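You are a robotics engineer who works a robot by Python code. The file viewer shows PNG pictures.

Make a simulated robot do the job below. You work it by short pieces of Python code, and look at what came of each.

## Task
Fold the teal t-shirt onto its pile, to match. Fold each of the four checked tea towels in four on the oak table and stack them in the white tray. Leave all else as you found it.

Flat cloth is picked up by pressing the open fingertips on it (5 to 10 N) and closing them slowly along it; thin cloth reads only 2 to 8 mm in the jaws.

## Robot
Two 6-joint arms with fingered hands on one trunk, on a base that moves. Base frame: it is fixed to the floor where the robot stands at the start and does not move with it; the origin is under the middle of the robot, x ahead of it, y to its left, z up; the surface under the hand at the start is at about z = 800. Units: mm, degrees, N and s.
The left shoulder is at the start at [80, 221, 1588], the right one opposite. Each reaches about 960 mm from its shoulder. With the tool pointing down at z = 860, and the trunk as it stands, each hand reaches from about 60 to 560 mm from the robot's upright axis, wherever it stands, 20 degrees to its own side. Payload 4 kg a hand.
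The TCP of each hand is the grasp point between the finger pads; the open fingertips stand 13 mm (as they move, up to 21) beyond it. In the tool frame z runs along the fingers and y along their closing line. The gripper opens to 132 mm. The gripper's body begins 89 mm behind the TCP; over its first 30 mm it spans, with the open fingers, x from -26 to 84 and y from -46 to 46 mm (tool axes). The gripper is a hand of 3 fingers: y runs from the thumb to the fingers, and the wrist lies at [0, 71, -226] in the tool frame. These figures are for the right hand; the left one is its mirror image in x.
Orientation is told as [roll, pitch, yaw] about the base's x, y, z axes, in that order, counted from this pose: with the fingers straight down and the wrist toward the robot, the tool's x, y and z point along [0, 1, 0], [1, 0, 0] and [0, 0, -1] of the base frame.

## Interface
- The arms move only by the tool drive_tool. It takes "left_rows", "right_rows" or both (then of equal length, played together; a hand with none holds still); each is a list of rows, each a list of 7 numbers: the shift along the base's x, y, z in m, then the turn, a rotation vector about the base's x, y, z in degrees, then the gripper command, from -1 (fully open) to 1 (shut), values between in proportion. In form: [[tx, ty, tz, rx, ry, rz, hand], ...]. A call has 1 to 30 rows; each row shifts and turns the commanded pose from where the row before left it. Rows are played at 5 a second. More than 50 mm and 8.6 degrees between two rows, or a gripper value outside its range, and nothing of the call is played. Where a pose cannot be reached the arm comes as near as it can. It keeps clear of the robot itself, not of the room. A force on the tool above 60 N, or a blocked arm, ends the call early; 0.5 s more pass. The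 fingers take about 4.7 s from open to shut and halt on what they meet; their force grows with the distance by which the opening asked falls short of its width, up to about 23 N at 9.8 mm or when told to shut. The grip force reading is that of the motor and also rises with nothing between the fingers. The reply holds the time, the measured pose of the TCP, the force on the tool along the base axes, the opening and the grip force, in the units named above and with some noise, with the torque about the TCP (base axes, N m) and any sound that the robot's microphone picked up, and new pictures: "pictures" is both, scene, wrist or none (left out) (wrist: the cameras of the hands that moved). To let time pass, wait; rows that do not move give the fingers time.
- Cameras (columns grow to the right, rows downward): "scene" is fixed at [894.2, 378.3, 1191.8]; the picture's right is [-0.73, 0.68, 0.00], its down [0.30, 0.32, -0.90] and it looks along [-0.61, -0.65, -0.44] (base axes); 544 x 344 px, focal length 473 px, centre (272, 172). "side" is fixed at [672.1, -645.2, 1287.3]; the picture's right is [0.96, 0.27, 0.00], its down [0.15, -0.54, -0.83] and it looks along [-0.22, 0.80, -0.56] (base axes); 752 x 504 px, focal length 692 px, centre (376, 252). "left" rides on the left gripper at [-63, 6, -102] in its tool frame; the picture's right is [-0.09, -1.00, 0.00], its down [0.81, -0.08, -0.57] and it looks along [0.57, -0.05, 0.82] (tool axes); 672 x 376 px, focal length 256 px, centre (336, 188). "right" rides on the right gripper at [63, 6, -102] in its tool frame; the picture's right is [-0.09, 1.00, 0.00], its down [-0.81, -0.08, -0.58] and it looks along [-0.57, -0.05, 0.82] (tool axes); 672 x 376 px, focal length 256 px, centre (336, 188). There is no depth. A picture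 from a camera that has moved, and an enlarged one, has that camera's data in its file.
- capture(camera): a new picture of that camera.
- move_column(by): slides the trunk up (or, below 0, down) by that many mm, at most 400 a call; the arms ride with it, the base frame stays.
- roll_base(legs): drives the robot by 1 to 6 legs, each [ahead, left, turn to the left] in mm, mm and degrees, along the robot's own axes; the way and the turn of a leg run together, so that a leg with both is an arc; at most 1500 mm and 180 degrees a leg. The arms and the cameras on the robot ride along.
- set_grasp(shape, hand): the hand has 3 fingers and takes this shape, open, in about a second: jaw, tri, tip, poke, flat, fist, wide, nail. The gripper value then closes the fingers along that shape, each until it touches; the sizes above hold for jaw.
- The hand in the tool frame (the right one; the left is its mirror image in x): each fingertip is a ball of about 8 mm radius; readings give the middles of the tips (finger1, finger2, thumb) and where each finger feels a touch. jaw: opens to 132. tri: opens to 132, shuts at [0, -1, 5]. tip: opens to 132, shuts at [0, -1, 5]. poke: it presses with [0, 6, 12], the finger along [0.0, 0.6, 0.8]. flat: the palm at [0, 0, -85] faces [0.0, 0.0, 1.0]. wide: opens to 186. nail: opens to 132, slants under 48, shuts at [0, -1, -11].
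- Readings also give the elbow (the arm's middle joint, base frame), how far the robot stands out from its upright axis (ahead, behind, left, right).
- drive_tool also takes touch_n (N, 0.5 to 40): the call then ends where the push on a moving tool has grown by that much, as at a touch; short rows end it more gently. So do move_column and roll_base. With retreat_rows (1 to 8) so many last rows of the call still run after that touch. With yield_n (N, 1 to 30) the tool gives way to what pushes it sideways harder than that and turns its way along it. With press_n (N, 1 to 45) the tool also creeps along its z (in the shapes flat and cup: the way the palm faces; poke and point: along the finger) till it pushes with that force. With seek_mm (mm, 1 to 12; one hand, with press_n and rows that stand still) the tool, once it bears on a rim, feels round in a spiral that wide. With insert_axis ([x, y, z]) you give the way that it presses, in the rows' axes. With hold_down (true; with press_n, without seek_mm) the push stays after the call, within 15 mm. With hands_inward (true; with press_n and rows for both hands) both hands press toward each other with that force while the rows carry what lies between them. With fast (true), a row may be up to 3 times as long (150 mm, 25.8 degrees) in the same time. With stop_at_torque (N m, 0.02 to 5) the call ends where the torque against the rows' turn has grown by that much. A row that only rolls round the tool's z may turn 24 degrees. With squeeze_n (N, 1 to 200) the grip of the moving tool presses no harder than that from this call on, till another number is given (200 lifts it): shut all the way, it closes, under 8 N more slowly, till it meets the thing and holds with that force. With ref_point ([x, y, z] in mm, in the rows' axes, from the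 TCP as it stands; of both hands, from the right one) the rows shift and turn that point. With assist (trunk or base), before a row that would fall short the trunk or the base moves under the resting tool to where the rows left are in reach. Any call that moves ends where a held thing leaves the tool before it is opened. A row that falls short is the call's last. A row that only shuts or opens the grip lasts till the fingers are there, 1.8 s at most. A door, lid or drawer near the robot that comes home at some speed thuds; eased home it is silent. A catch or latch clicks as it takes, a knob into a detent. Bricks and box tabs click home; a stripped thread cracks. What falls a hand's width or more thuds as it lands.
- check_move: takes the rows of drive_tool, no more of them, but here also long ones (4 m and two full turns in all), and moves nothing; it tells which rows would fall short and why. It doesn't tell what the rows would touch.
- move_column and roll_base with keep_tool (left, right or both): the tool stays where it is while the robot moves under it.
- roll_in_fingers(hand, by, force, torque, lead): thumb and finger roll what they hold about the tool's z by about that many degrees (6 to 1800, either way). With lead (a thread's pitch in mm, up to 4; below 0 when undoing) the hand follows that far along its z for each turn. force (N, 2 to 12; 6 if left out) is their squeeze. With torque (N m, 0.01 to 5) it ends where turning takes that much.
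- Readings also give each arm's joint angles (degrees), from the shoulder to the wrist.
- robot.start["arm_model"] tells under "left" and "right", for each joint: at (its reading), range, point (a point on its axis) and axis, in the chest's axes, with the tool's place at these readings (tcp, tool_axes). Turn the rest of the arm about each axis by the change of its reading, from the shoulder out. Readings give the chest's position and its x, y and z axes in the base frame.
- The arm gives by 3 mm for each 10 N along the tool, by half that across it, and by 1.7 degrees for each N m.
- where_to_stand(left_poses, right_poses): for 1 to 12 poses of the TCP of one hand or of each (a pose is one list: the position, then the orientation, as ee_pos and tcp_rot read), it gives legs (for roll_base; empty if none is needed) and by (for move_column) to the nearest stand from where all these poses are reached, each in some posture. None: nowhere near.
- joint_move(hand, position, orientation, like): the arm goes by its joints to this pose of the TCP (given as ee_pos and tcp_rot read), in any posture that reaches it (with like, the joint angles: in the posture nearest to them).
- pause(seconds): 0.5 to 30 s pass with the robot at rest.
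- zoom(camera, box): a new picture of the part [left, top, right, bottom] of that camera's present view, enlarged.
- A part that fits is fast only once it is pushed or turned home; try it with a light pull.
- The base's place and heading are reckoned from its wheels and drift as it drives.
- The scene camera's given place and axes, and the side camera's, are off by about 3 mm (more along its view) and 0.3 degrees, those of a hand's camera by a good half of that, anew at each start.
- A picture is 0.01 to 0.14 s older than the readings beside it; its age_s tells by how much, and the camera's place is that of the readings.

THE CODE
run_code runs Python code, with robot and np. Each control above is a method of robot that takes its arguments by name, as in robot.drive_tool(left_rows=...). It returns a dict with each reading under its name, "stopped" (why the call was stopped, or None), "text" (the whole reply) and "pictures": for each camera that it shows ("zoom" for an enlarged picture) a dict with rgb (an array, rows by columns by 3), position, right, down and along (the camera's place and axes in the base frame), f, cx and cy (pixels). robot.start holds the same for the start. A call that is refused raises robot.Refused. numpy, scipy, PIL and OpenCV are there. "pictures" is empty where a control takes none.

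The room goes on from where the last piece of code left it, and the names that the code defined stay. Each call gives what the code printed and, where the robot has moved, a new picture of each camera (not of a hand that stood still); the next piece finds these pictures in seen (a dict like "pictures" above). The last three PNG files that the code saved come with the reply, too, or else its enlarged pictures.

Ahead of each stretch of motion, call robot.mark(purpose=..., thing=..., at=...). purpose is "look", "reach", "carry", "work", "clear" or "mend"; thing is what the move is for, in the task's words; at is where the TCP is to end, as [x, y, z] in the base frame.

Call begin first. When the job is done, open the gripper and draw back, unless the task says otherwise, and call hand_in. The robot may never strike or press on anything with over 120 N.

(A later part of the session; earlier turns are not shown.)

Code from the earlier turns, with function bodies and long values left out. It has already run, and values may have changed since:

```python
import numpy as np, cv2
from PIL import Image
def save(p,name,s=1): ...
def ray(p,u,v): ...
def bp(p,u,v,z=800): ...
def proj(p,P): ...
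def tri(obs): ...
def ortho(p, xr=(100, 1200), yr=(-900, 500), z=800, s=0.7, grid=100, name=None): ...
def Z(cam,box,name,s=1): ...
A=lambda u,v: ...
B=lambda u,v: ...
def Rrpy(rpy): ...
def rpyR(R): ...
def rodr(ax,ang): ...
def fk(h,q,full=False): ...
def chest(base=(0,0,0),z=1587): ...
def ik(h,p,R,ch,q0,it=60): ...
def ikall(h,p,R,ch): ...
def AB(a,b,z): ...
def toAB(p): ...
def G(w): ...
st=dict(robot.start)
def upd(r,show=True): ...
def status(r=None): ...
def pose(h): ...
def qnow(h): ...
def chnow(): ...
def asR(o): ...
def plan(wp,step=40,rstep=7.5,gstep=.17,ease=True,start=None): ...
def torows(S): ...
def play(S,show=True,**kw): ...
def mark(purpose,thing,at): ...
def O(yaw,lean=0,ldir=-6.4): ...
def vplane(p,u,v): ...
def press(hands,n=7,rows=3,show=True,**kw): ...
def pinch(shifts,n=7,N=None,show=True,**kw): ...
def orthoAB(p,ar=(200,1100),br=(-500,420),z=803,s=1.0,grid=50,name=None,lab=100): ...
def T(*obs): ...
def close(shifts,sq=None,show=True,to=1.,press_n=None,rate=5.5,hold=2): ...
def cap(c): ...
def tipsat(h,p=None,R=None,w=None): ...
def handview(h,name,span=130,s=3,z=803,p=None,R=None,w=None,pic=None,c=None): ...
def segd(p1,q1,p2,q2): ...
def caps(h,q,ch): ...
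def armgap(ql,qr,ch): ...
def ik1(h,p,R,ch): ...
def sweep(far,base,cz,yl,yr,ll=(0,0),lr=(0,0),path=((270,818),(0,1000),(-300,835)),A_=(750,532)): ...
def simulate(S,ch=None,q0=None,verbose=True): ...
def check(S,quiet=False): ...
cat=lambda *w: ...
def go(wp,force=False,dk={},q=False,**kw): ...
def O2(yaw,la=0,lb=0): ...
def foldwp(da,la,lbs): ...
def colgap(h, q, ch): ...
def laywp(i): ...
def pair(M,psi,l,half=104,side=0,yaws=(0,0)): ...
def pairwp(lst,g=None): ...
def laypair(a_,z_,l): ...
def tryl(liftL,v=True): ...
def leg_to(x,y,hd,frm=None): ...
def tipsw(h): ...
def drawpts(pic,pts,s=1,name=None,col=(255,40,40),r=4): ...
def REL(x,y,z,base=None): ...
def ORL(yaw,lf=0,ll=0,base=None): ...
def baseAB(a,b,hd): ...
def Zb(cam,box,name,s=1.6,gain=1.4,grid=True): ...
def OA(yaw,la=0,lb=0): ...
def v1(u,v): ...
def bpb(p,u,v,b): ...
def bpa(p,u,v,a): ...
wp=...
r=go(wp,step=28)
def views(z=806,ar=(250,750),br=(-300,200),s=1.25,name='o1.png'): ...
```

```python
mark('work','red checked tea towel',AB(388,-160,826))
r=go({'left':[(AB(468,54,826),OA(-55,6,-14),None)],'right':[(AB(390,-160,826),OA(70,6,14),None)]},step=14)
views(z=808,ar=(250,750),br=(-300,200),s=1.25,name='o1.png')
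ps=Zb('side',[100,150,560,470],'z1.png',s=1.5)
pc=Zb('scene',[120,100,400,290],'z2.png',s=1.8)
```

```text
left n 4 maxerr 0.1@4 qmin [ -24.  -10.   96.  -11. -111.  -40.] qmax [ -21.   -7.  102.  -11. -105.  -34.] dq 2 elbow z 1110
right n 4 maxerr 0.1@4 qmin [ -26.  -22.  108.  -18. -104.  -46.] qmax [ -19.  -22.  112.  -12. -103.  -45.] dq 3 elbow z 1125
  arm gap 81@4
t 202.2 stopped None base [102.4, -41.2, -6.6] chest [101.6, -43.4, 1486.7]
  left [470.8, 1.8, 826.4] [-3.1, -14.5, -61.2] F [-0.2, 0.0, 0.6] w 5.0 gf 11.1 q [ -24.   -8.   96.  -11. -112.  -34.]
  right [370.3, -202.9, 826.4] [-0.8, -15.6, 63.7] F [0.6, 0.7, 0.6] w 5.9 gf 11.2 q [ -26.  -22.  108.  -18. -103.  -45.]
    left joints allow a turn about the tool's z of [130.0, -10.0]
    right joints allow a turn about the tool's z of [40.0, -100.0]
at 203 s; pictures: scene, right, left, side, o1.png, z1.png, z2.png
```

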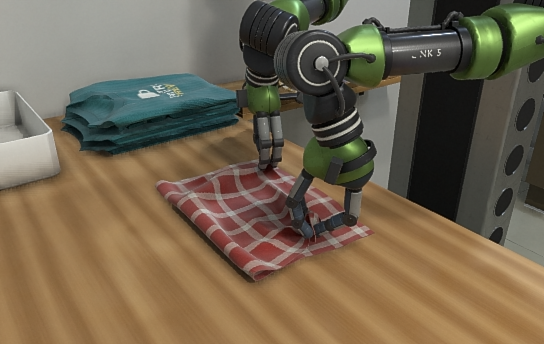

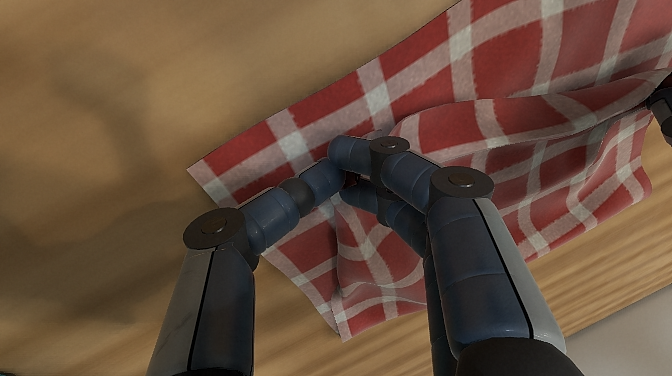

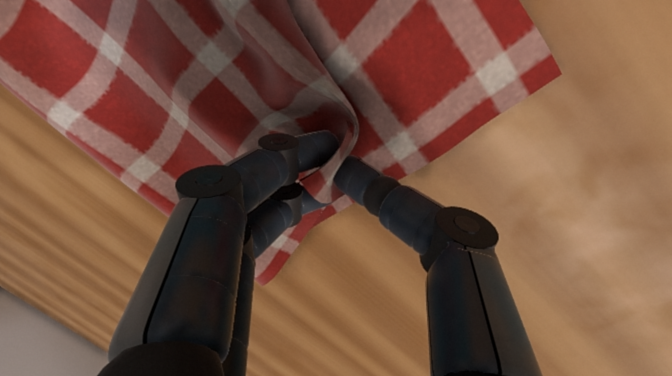

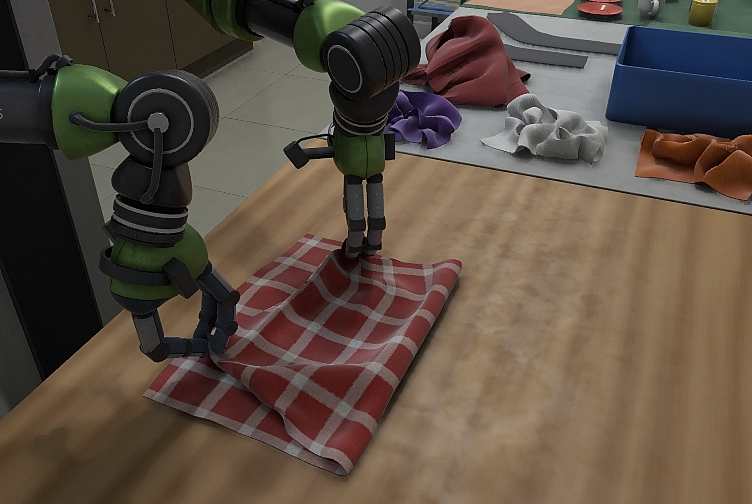

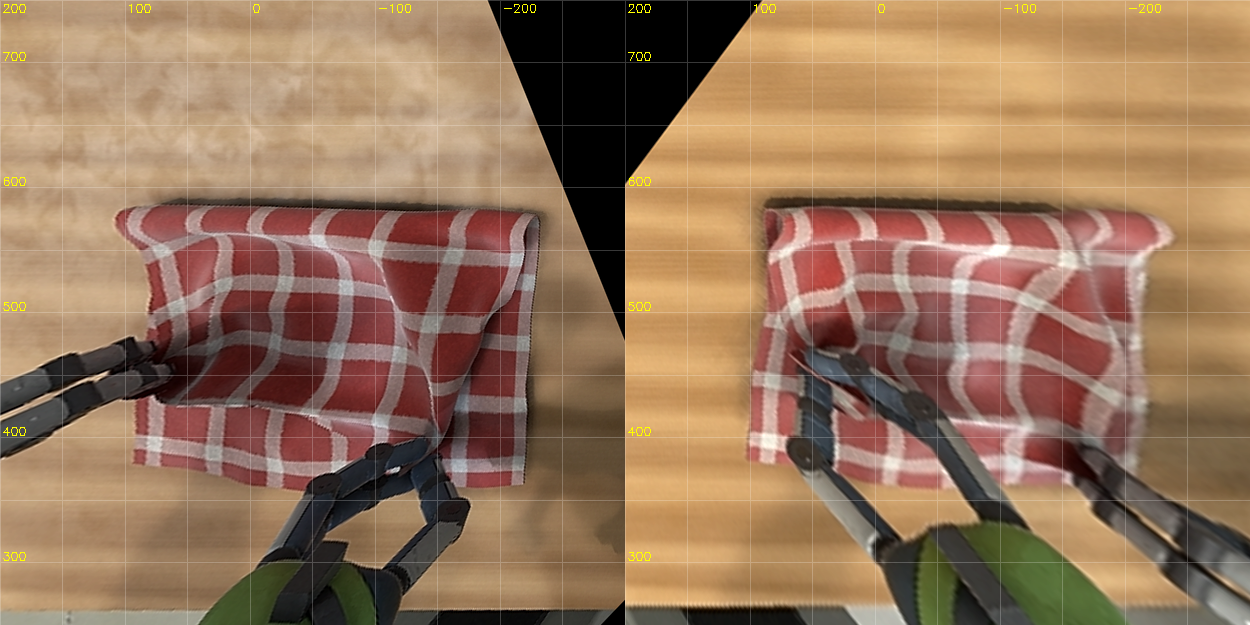

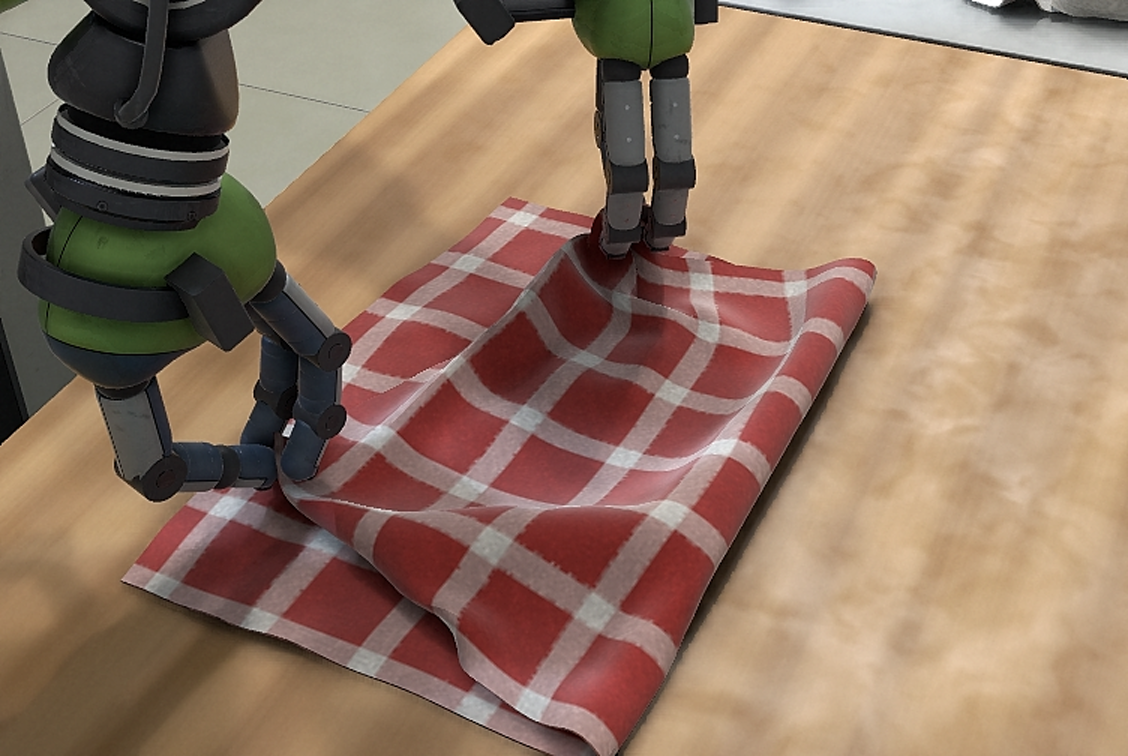

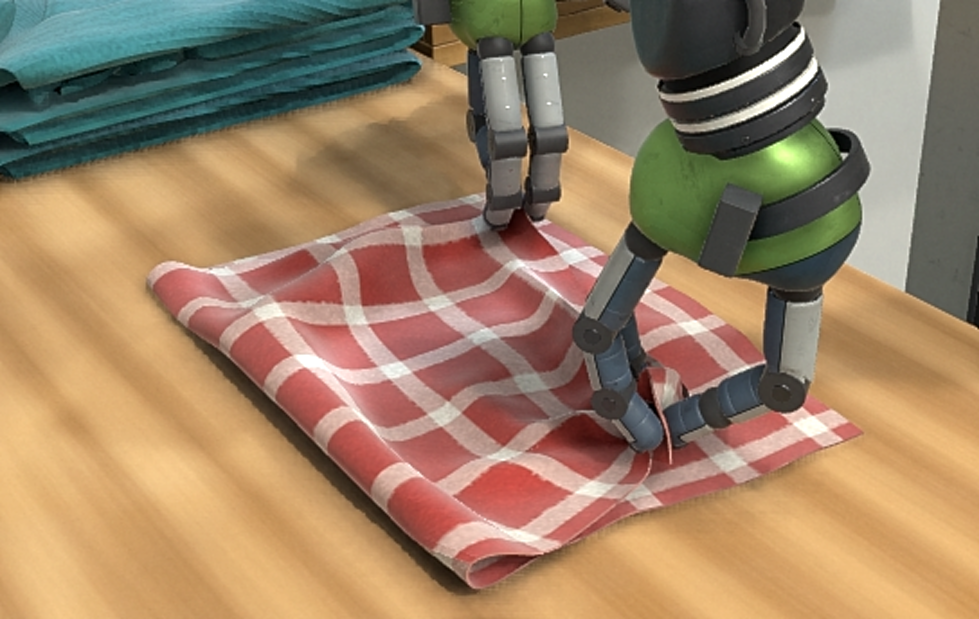

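```python
mark('clear','red checked tea towel',AB(445,84,830))
r=go({'left':[(AB(445,84,830),OA(-55,0,-5),G(70))]},step=14,gstep=.12)
views(z=808,ar=(250,750),br=(-300,200),s=1.25,name='o1.png')
ps=Zb('side',[200,170,480,370],'z1.png',s=1.5)
pc=Zb('scene',[220,150,400,290],'z2.png',s=1.8)
```

```text
left n 10 maxerr 16.1@10 qmin [ -25.   -9.   95.  -17. -115.  -36.] qmax [ -24.   -7.   96.  -11. -112.  -34.] dq 1 elbow z 1110
  arm gap 81@4
NOT PLAYED
left hand would fall short: row 6 (row 6: joint 5 at its end (1 is at the shoulder); short by 5.0 mm and 1.0 degrees; the last pose is in reach with the trunk moved by 50.0 mm; with assist the robot looks for a place from which the rows are in reach)
at 203 s; pictures: scene, side, o1.png, z1.png, z2.png
```

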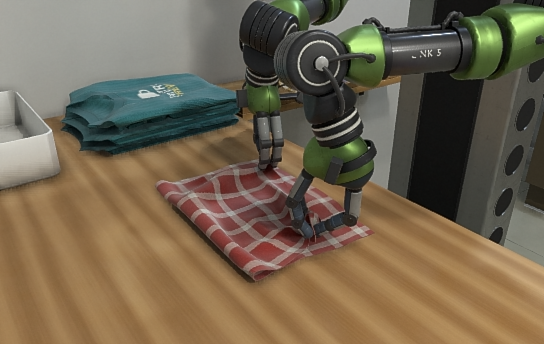

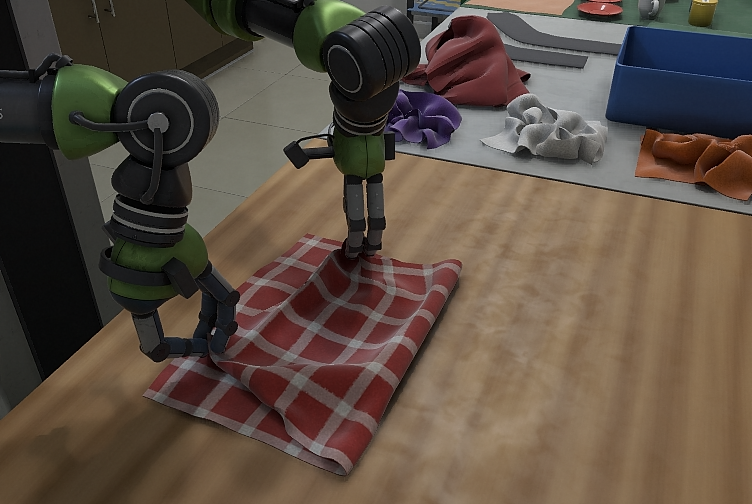

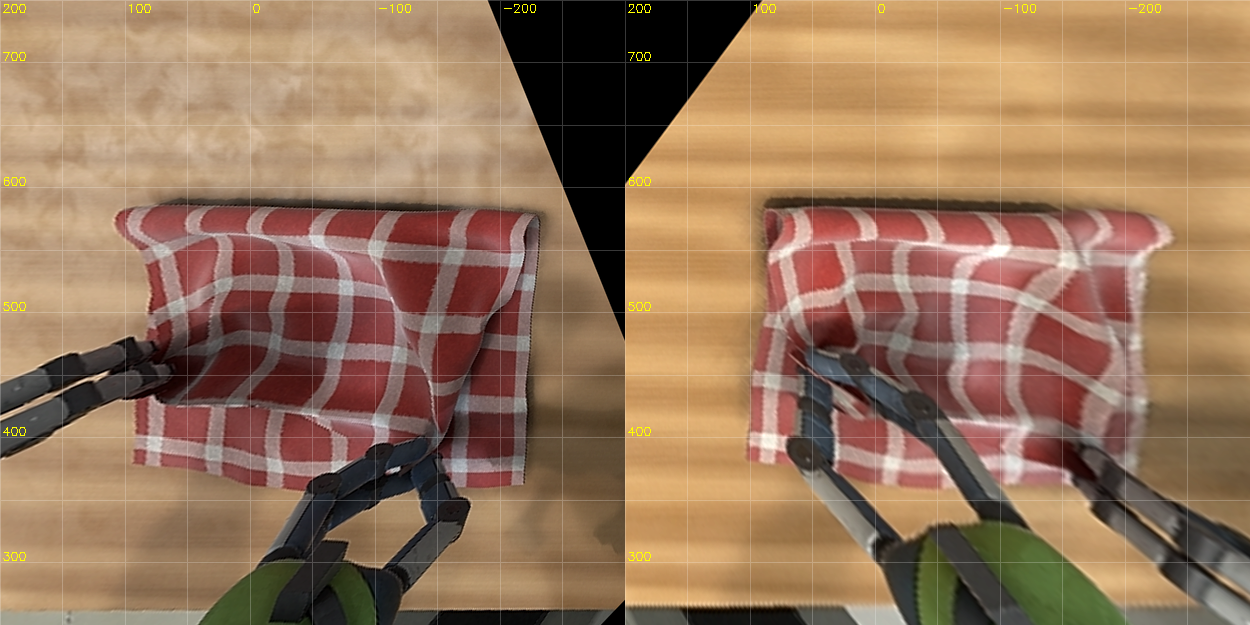

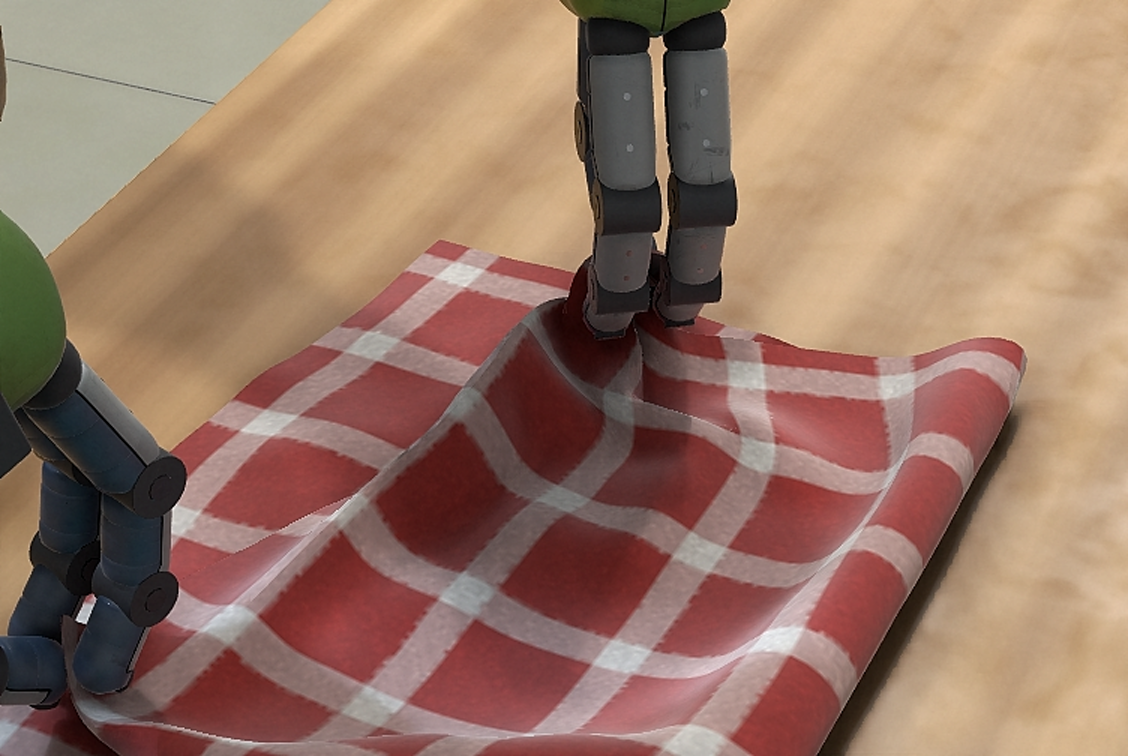

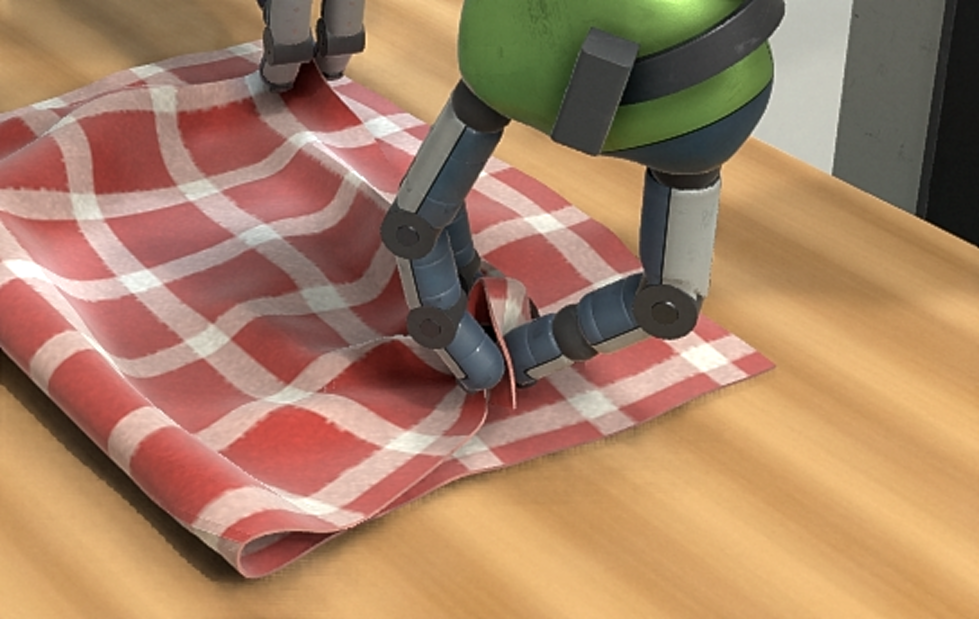

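```python
mark('clear','red checked tea towel',AB(447,82,836))
r=go({'left':[(AB(447,82,836),OA(-58,6,-14),G(70))]},step=14,gstep=.12)
views(z=808,ar=(250,750),br=(-300,200),s=1.25,name='o1.png')
ps=Zb('side',[200,170,480,370],'z1.png',s=1.5)
pc=Zb('scene',[220,150,400,290],'z2.png',s=1.8)
```

```text
left n 10 maxerr 0.0@9 qmin [ -24.  -13.   96.  -14. -112.  -40.] qmax [ -21.   -7.  102.  -11. -111.  -34.] dq 1 elbow z 1110
  arm gap 82@0
t 204.9 stopped None base [102.4, -41.2, -6.6] chest [101.3, -43.2, 1486.7]
  left [453.8, 31.3, 835.6] [-2.7, -15.2, -63.8] F [0.2, -0.3, 0.2] w 69.3 gf 0.0 q [ -21.  -13.  102.  -13. -111.  -39.]
  right [370.1, -202.3, 826.0] [-0.8, -15.6, 63.7] F [0.9, 0.6, 0.7] w 5.9 gf 11.4 q [ -26.  -22.  108.  -18. -103.  -45.]
    left joints allow a turn about the tool's z of [130.0, -10.0]
at 205 s; pictures: scene, left, side, o1.png, z1.png, z2.png
```

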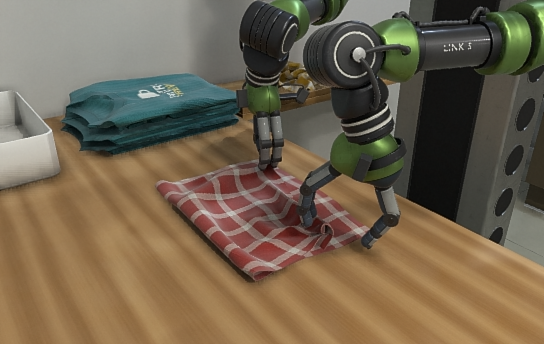

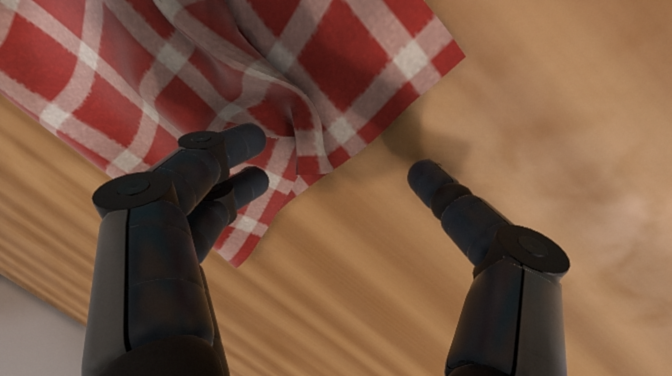

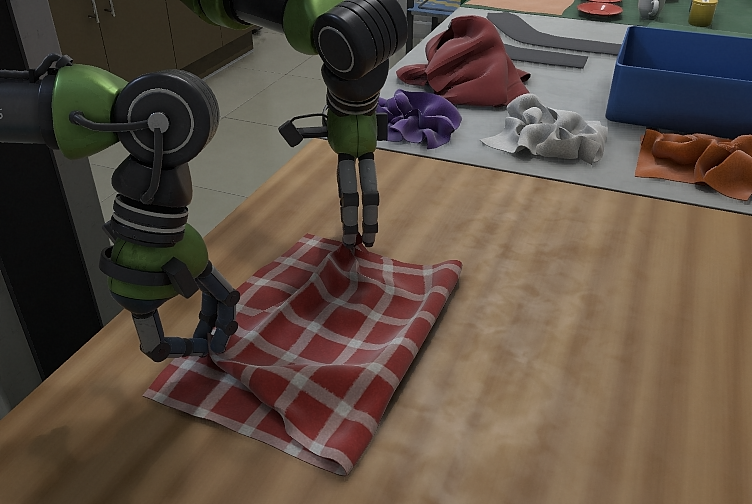

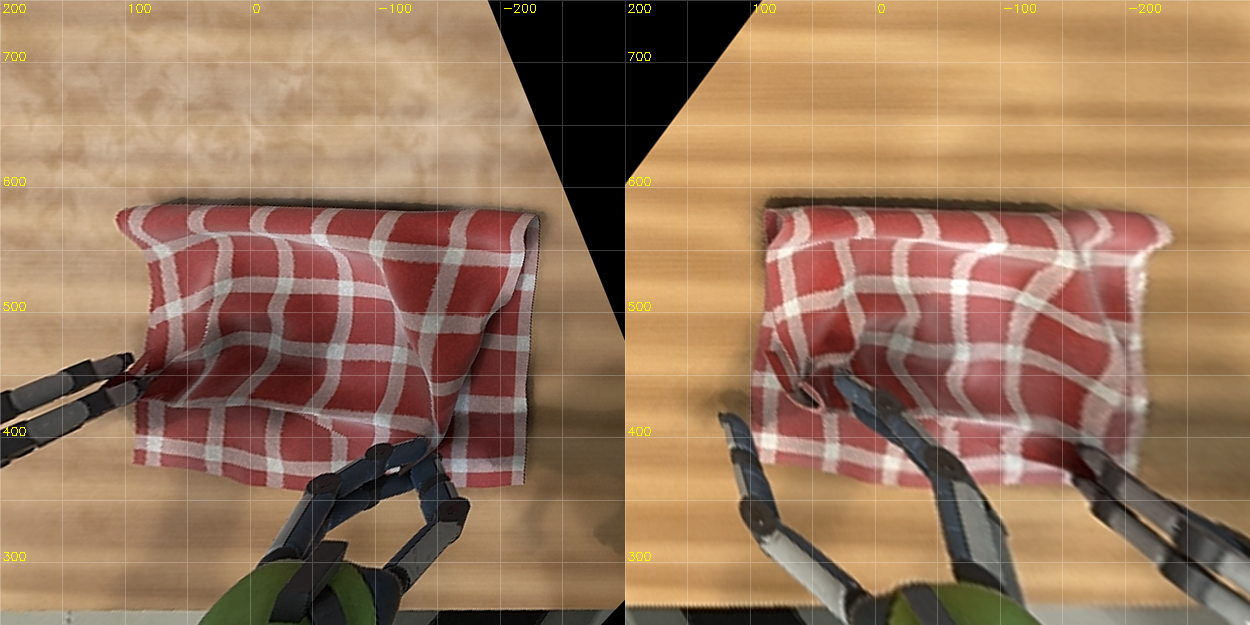

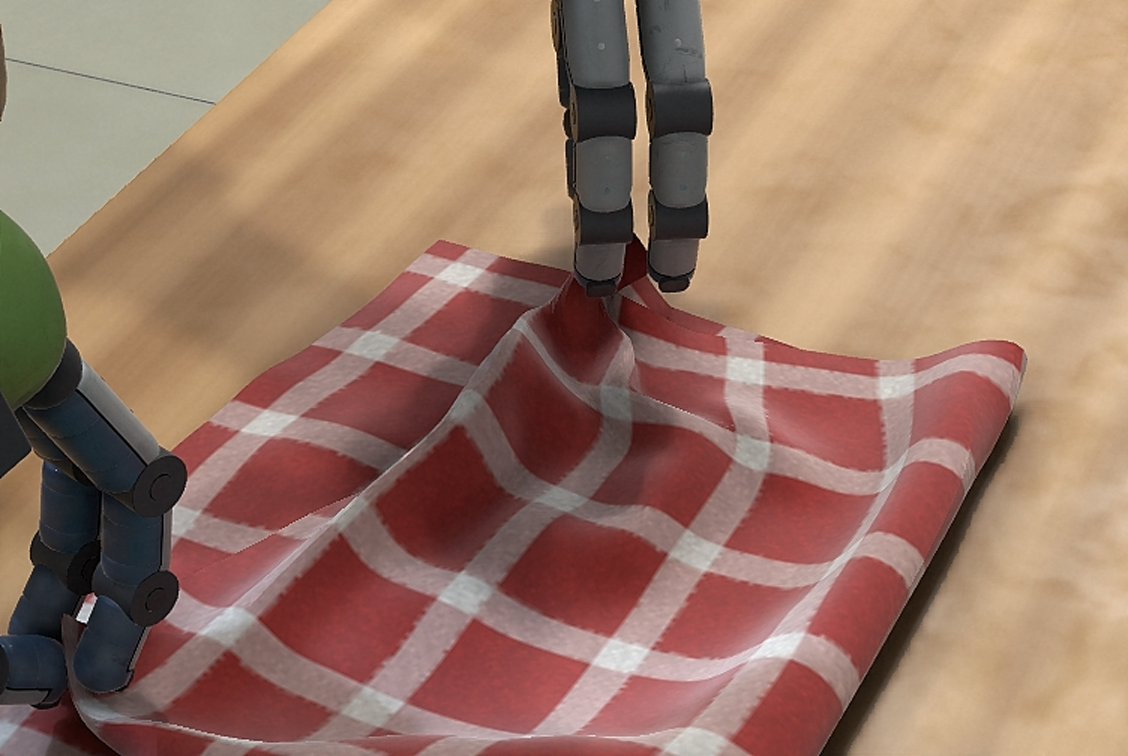

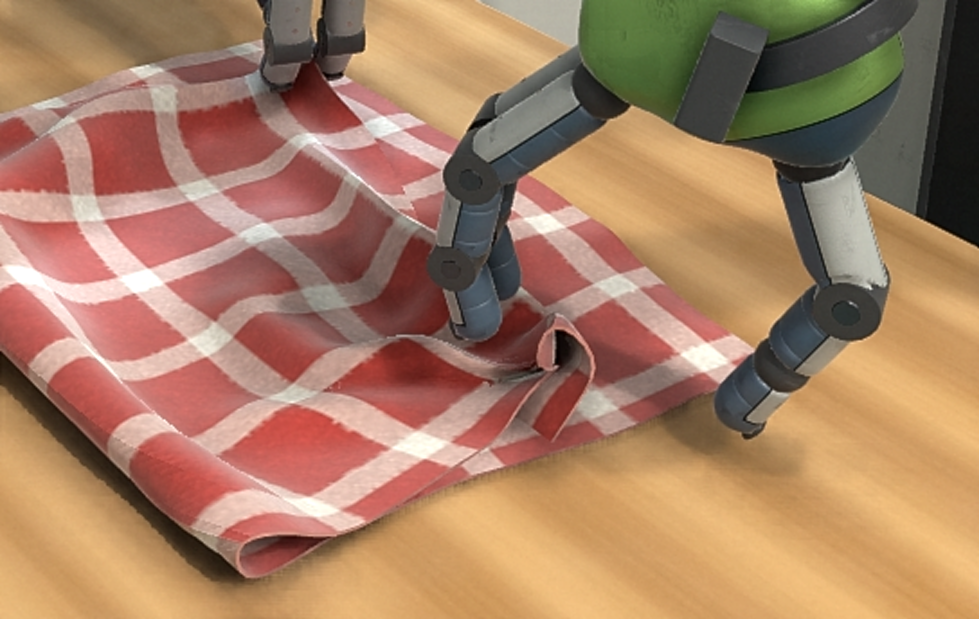

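```python
pl=Zb('left',[200,40,420,230],'z1.png',s=1.8,gain=1.7)
pc=Zb('scene',[290,200,360,270],'z2.png',s=2.2)
handview('left','h1.png',span=110,s=4,z=812)
print(pl['rgb'].shape,pc['rgb'].shape)
```

```text
(677, 1210, 3) (757, 1197, 3)
at 205 s; pictures: z1.png, z2.png, h1.png
```

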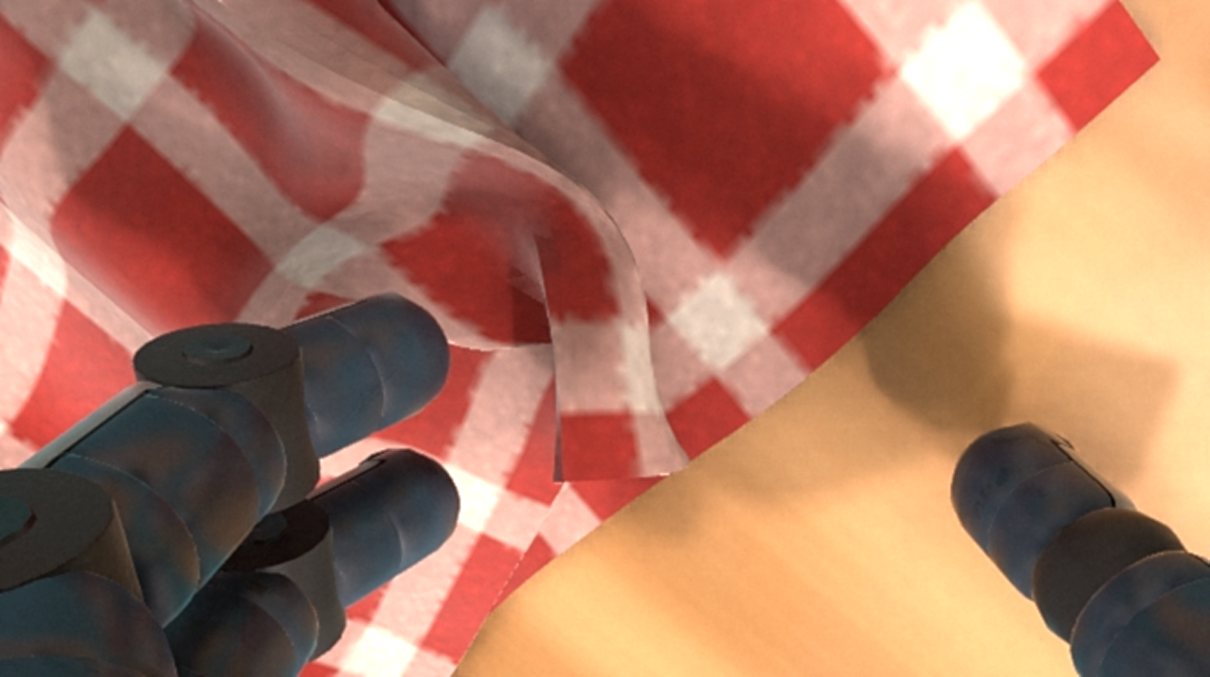

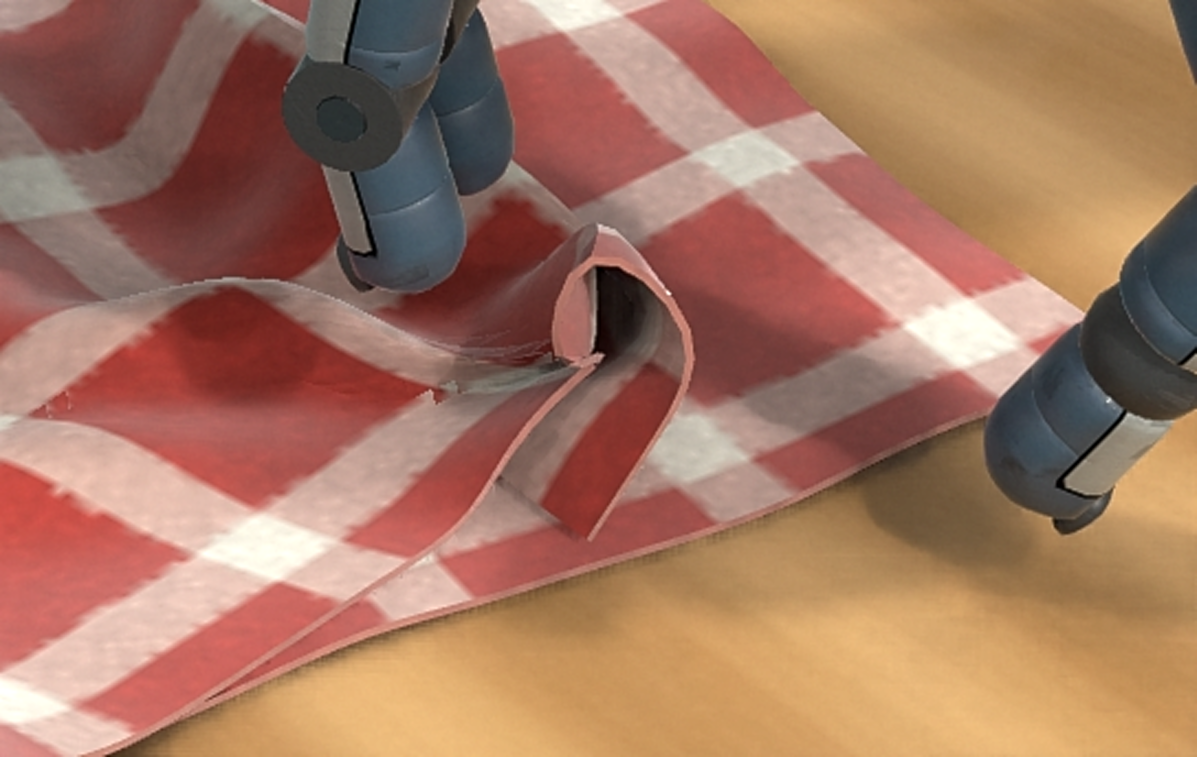

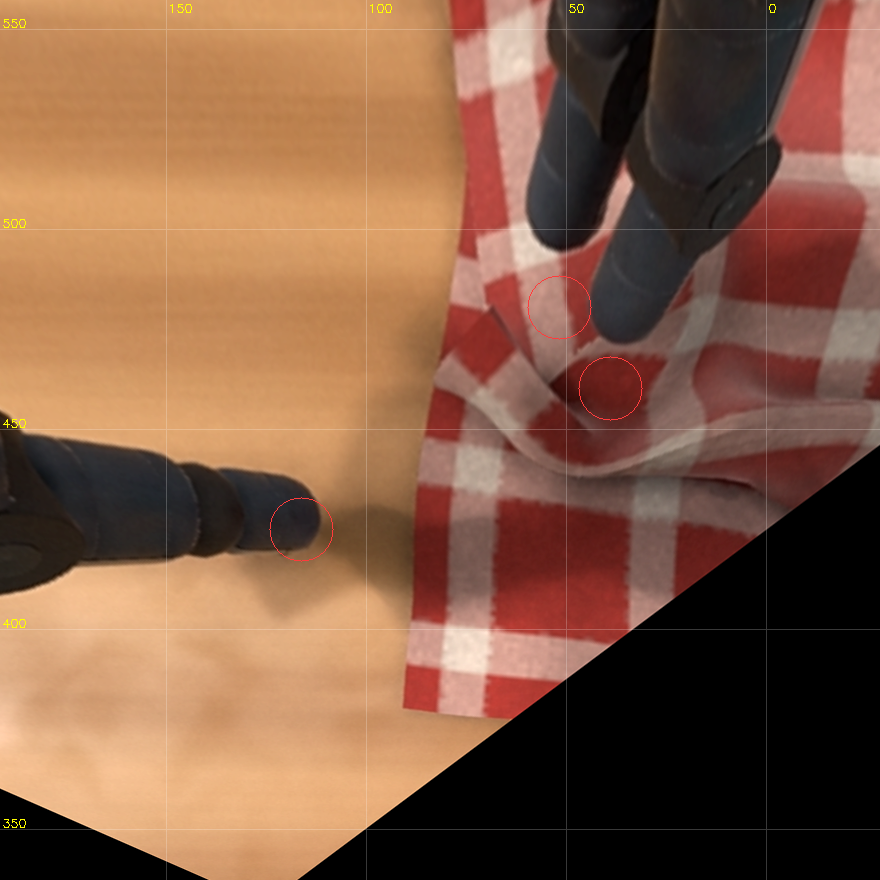

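```python
print(T((pc,605,258),(pl,575,482)))
print(T((pc,692,355),(pl,650,476)))
print(T((pc,590,540),(pl,690,468)))
print(T((pc,598,226),(pl,560,260)))
print(toAB(bp(pc,590,540,808)),toAB(bp(pc,1082,312,804)),toAB(bp(pc,215,695,806)))
# offset between scene camera and hand camera on the table: the bottom-layer corner
print(toAB(bp(pl,1158,58,804)))
print(T((pc,735,160),(pl,500,55)),T((pc,965,335),(pl,962,70)),T((pc,690,450),(pl,718,320)))
```

```text
(array([457.2,  73.2, 838.8]), [(-20.1, -11.2), (22.3, 0.9)])
(array([453.6,  82.9, 828.7]), [(-39.3, -17.7), (38.6, 2.2)])
(array([466. ,  85.3, 804.3]), [(-5.5, -2.5), (4.6, 0.2)])
(array([439.7,  53.6, 827.2]), [(-19.4, -11.3), (23.3, 1.8)])
[469.4  89.9 808. ] [375.1  86.9 804. ] [525.8  84.2 806. ]
[380.1  92.  804. ]
(array([417.7,  45.3, 831.9]), [(-76.4, -51.6), (114.5, 19.0)]) (array([393.4,  77.8, 803.1]), [(-24.9, -3.4), (27.7, -0.8)]) (array([441.4,  74.6, 803.1]), [(-22.5, -8.7), (20.4, 1.1)])
at 205 s; pictures: none, as the robot has not moved
```

```python
base=np.array(st['base']) if 'base' in st else None
print([k for k in st.keys()])
for z in [1487,1540,1587]:
    ch=chest((102.4,-41.2,-6.6),z)
    for yaw in [-55,-45,-35,-25]:
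        out=[]
        for la,lb in [(6,-14),(0,-10),(10,-5),(15,-15)]:
            es=[]
            for p in [AB(450,66,830),AB(490,60,835),AB(410,85,818)]:
                q,e=ik('left',p,asR(OA(yaw,la,lb)),ch,qnow('left')); es.append('%d/%.0f'%(q[4],e))
            out.append(' '.join(es))
        print(z,yaw,' | '.join(out))
```

```text
['stopped', 'text', 't', 'left_ee_pos', 'left_tcp_rot', 'left_force', 'left_moment', 'left_gripper_width', 'left_grasp_force', 'left_shape', 'left_fingertips', 'left_joint angles', 'left_elbow', 'right_ee_pos', 'right_tcp_rot', 'right_force', 'right_moment', 'right_gripper_width', 'right_grasp_force', 'right_shape', 'right_fingertips', 'right_joint angles', 'right_elbow', 'trunk travel left (down, up)', 'robot x, y, heading', 'stands out', 'chest position', 'chest axes', 'pictures', 'arm_model', "left joints allow a turn about the tool's z of", "right joints allow a turn about the tool's z of", 'left_mean force', 'right_mean force', 'stopped in row 10 (left hand)', 'stopped in row 7 (left hand)', 'cut short']
1487 -55 -111/0 -112/0 -108/0 | -115/10 -115/11 -115/2 | -114/0 -114/0 -111/0 | -103/0 -104/0 -99/0
1487 -45 -114/0 -115/1 -111/0 | -115/19 -115/21 -115/11 | -115/3 -115/4 -113/0 | -105/0 -106/0 -101/0
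1487 -35 -115/4 -115/7 -113/0 | -115/26 -115/28 -115/17 | -115/6 -115/9 -114/0 | -107/0 -108/0 -103/0
1487 -25 -115/8 -115/12 -114/0 | -115/29 -115/32 -115/21 | -115/7 -115/11 -114/0 | -108/0 -110/0 -105/0
1540 -55 -102/0 -103/0 -99/0 | -109/0 -109/0 -107/0 | -105/0 -105/0 -103/0 | -94/0 -95/0 -91/0
1540 -45 -105/0 -106/0 -102/0 | -111/0 -111/0 -109/0 | -107/0 -107/0 -104/0 | -96/0 -98/0 -93/0
1540 -35 -107/0 -108/0 -104/0 | -113/0 -113/0 -111/0 | -108/0 -108/0 -105/0 | -98/0 -99/0 -95/0
1540 -25 -108/0 -109/0 -106/0 | -114/0 -115/0 -112/0 | -108/0 -109/0 -105/0 | -99/0 -101/0 -96/0
1587 -55 -94/0 -95/0 -92/0 | -100/0 -100/0 -98/0 | -97/0 -97/0 -95/0 | -86/0 -87/0 -83/0
1587 -45 -97/0 -97/0 -94/0 | -103/0 -103/0 -101/0 | -98/0 -99/0 -96/0 | -88/0 -89/0 -85/0
1587 -35 -99/0 -99/0 -96/0 | -105/0 -104/0 -103/0 | -99/0 -100/0 -97/0 | -90/0 -91/0 -87/0
1587 -25 -100/0 -100/0 -98/0 | -106/0 -105/0 -104/0 | -100/0 -100/0 -97/0 | -91/0 -92/0 -88/0
at 205 s; pictures: none, as the robot has not moved
```

```python
mark('mend','red checked tea towel',AB(449,67,832))
upd(robot.move_column(by=100,keep_tool='both'))
r=go({'left':[(AB(445,72,832),OA(-42,4,-8),G(44))]},step=14,gstep=.12)
pl=Zb('left',[200,40,420,230],'z1.png',s=1.5,gain=1.7)
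pc=Zb('scene',[280,190,370,280],'z2.png',s=1.8)
print([toAB(t).round() for t in tipsat('left')])
```

```text
t 207.1 stopped None base [102.4, -41.2, -6.6] chest [101.6, -43.3, 1586.6]
  left [453.8, 31.3, 835.1] [-2.7, -15.2, -63.8] F [0.1, -0.4, 0.5] w 69.8 gf 0.1 q [-21.  -9.  81. -12. -94. -36.]
  right [369.6, -202.5, 825.7] [-0.8, -15.6, 63.7] F [0.4, 1.0, 0.5] w 5.9 gf 11.1 q [-26. -18.  87. -17. -87. -40.]
left n 5 maxerr 0.1@1 qmin [ -24.   -8.   75.  -13. -102.  -36.] qmax [-21.  -4.  81.  -7. -94. -19.] dq 4 elbow z 1210
  arm gap 87@5
t 208.7 stopped None base [102.4, -41.2, -6.6] chest [101.8, -43.4, 1586.6]
  left [450.0, 22.2, 832.1] [-3.5, -8.2, -48.4] F [-0.3, 0.4, 0.1] w 43.4 gf 0.1 q [ -24.   -4.   76.   -7. -103.  -19.]
  right [369.8, -202.2, 825.9] [-0.8, -15.6, 63.7] F [0.2, 0.8, 0.5] w 5.9 gf 10.9 q [-27. -18.  87. -17. -87. -40.]
    left joints allow a turn about the tool's z of [140.0, -190.0]
[array([475.,  60., 831.]), array([459.,  43., 832.]), array([422.,  92., 824.])]
at 209 s; pictures: scene, left, side, z1.png, z2.png
```

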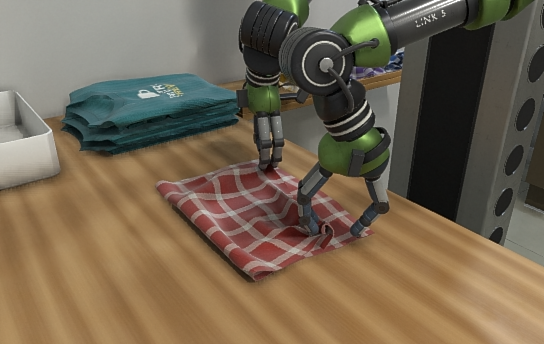

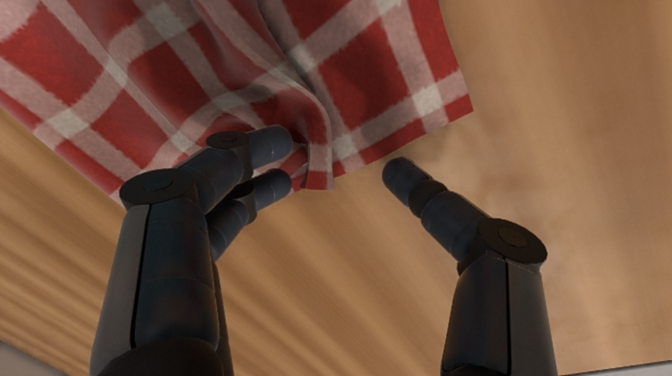

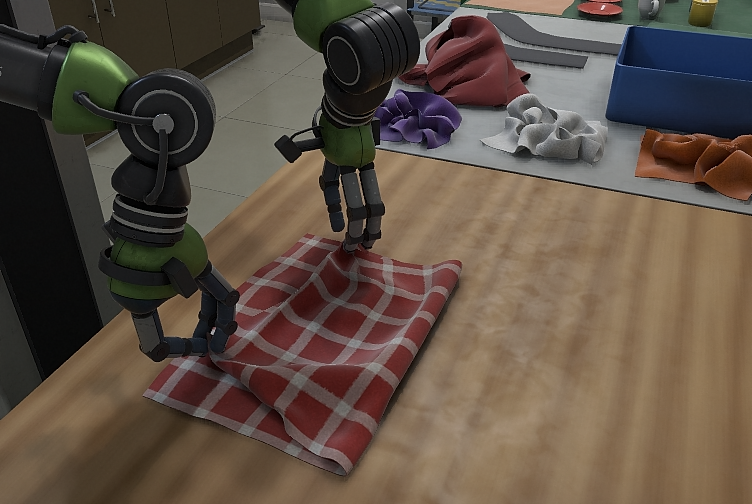

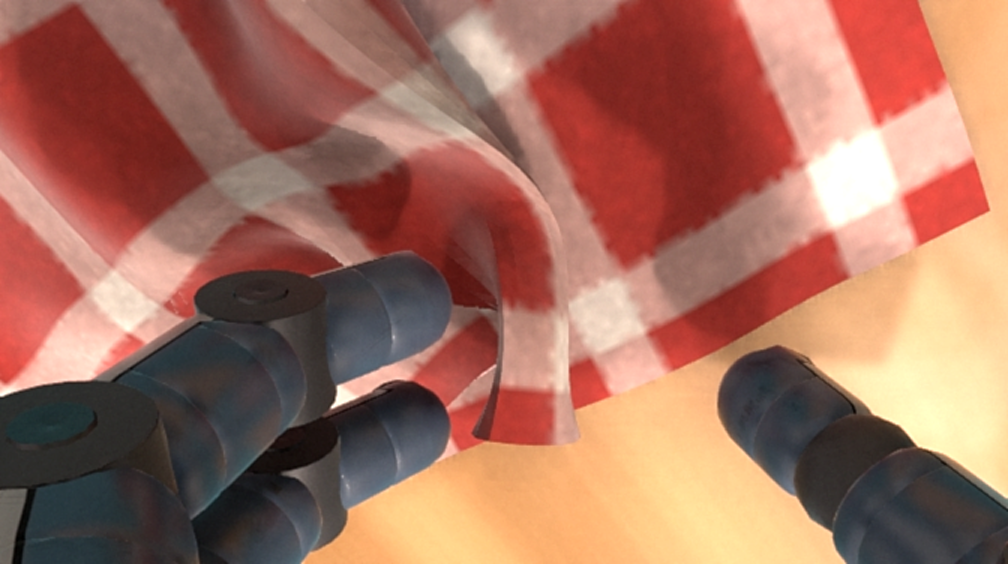

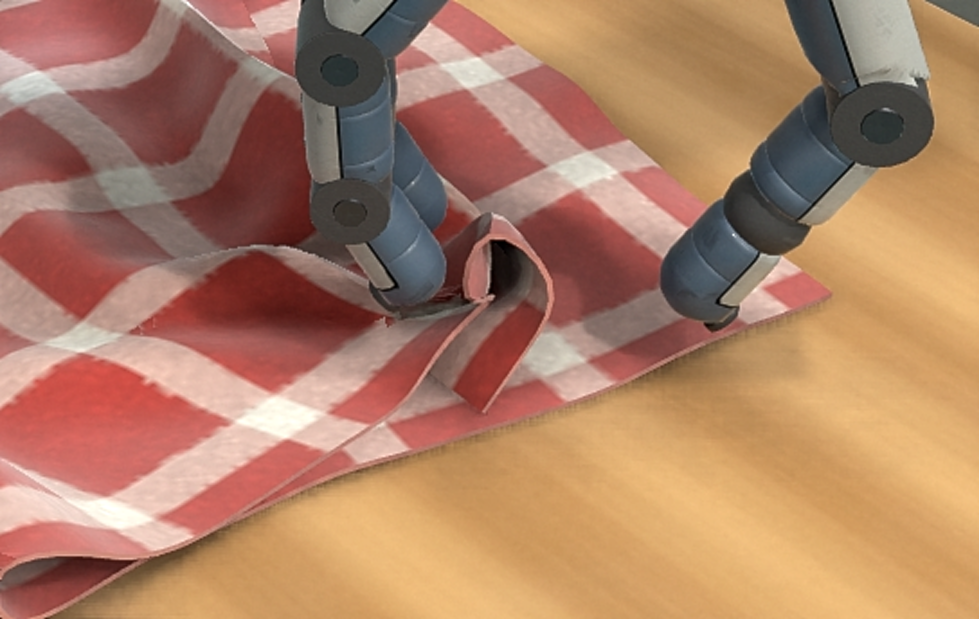

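```python
r=close({'left':AB(4,-5,0)-AB(0,0,0)+np.array([0,0,-1.])},sq=10,rate=7)
r=go({'left':[(AB(462,68,852),OA(-38,-2,-4),None),(AB(468,68,858),OA(-35,-7,0),None)]},step=14)
pl=Zb('left',[150,0,470,260],'z1.png',s=1.5,gain=1.7)
pc=Zb('scene',[230,150,390,290],'z2.png',s=1.8)
ps=Zb('side',[200,170,480,370],'z3.png',s=1.3)
```

```text
t 213.2 stopped None base [102.4, -41.2, -6.6] chest [101.8, -43.4, 1586.6]
  left [453.3, 16.5, 831.3] [-3.5, -8.2, -48.4] F [-0.4, -0.1, 0.3] w 7.6 gf 9.8 q [ -24.   -3.   74.   -7. -102.  -18.]
  right [369.8, -202.2, 826.0] [-0.8, -15.6, 63.7] F [0.0, 0.8, 0.0] w 5.9 gf 10.9 q [-27. -18.  87. -17. -87. -40.]
    left_mean force [-0.2, -0.15, 0.43]
    right_mean force [0.1, 0.73, 0.22]
    left joints allow a turn about the tool's z of [140.0, -190.0]
  tips left [[-11.5, 8.5, 3.9], [11.9, 8.3, 3.7], [0.1, -8.6, 2.0]]
left n 4 maxerr 6.6@4 qmin [ -24.   -3.   62.   -7. -115.  -19.] qmax [ -23.    8.   74.   -6. -102.  -13.] dq 5 elbow z 1211
  arm gap 85@0
NOT PLAYED
left hand would fall short: row 4 (row 4: joint 5 at its end (1 is at the shoulder); short by 3.0 mm and 3.0 degrees; no clear posture reaches the last pose from here; it does with the base 0.0 mm ahead and -100.0 to the left; it does with the tool turned by [1.0, -15.0, 0.0] degrees about the base axes; with assist the robot looks for a place from which the rows are in reach)
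at 213 s; pictures: scene, left, side, z1.png, z2.png, z3.png
```

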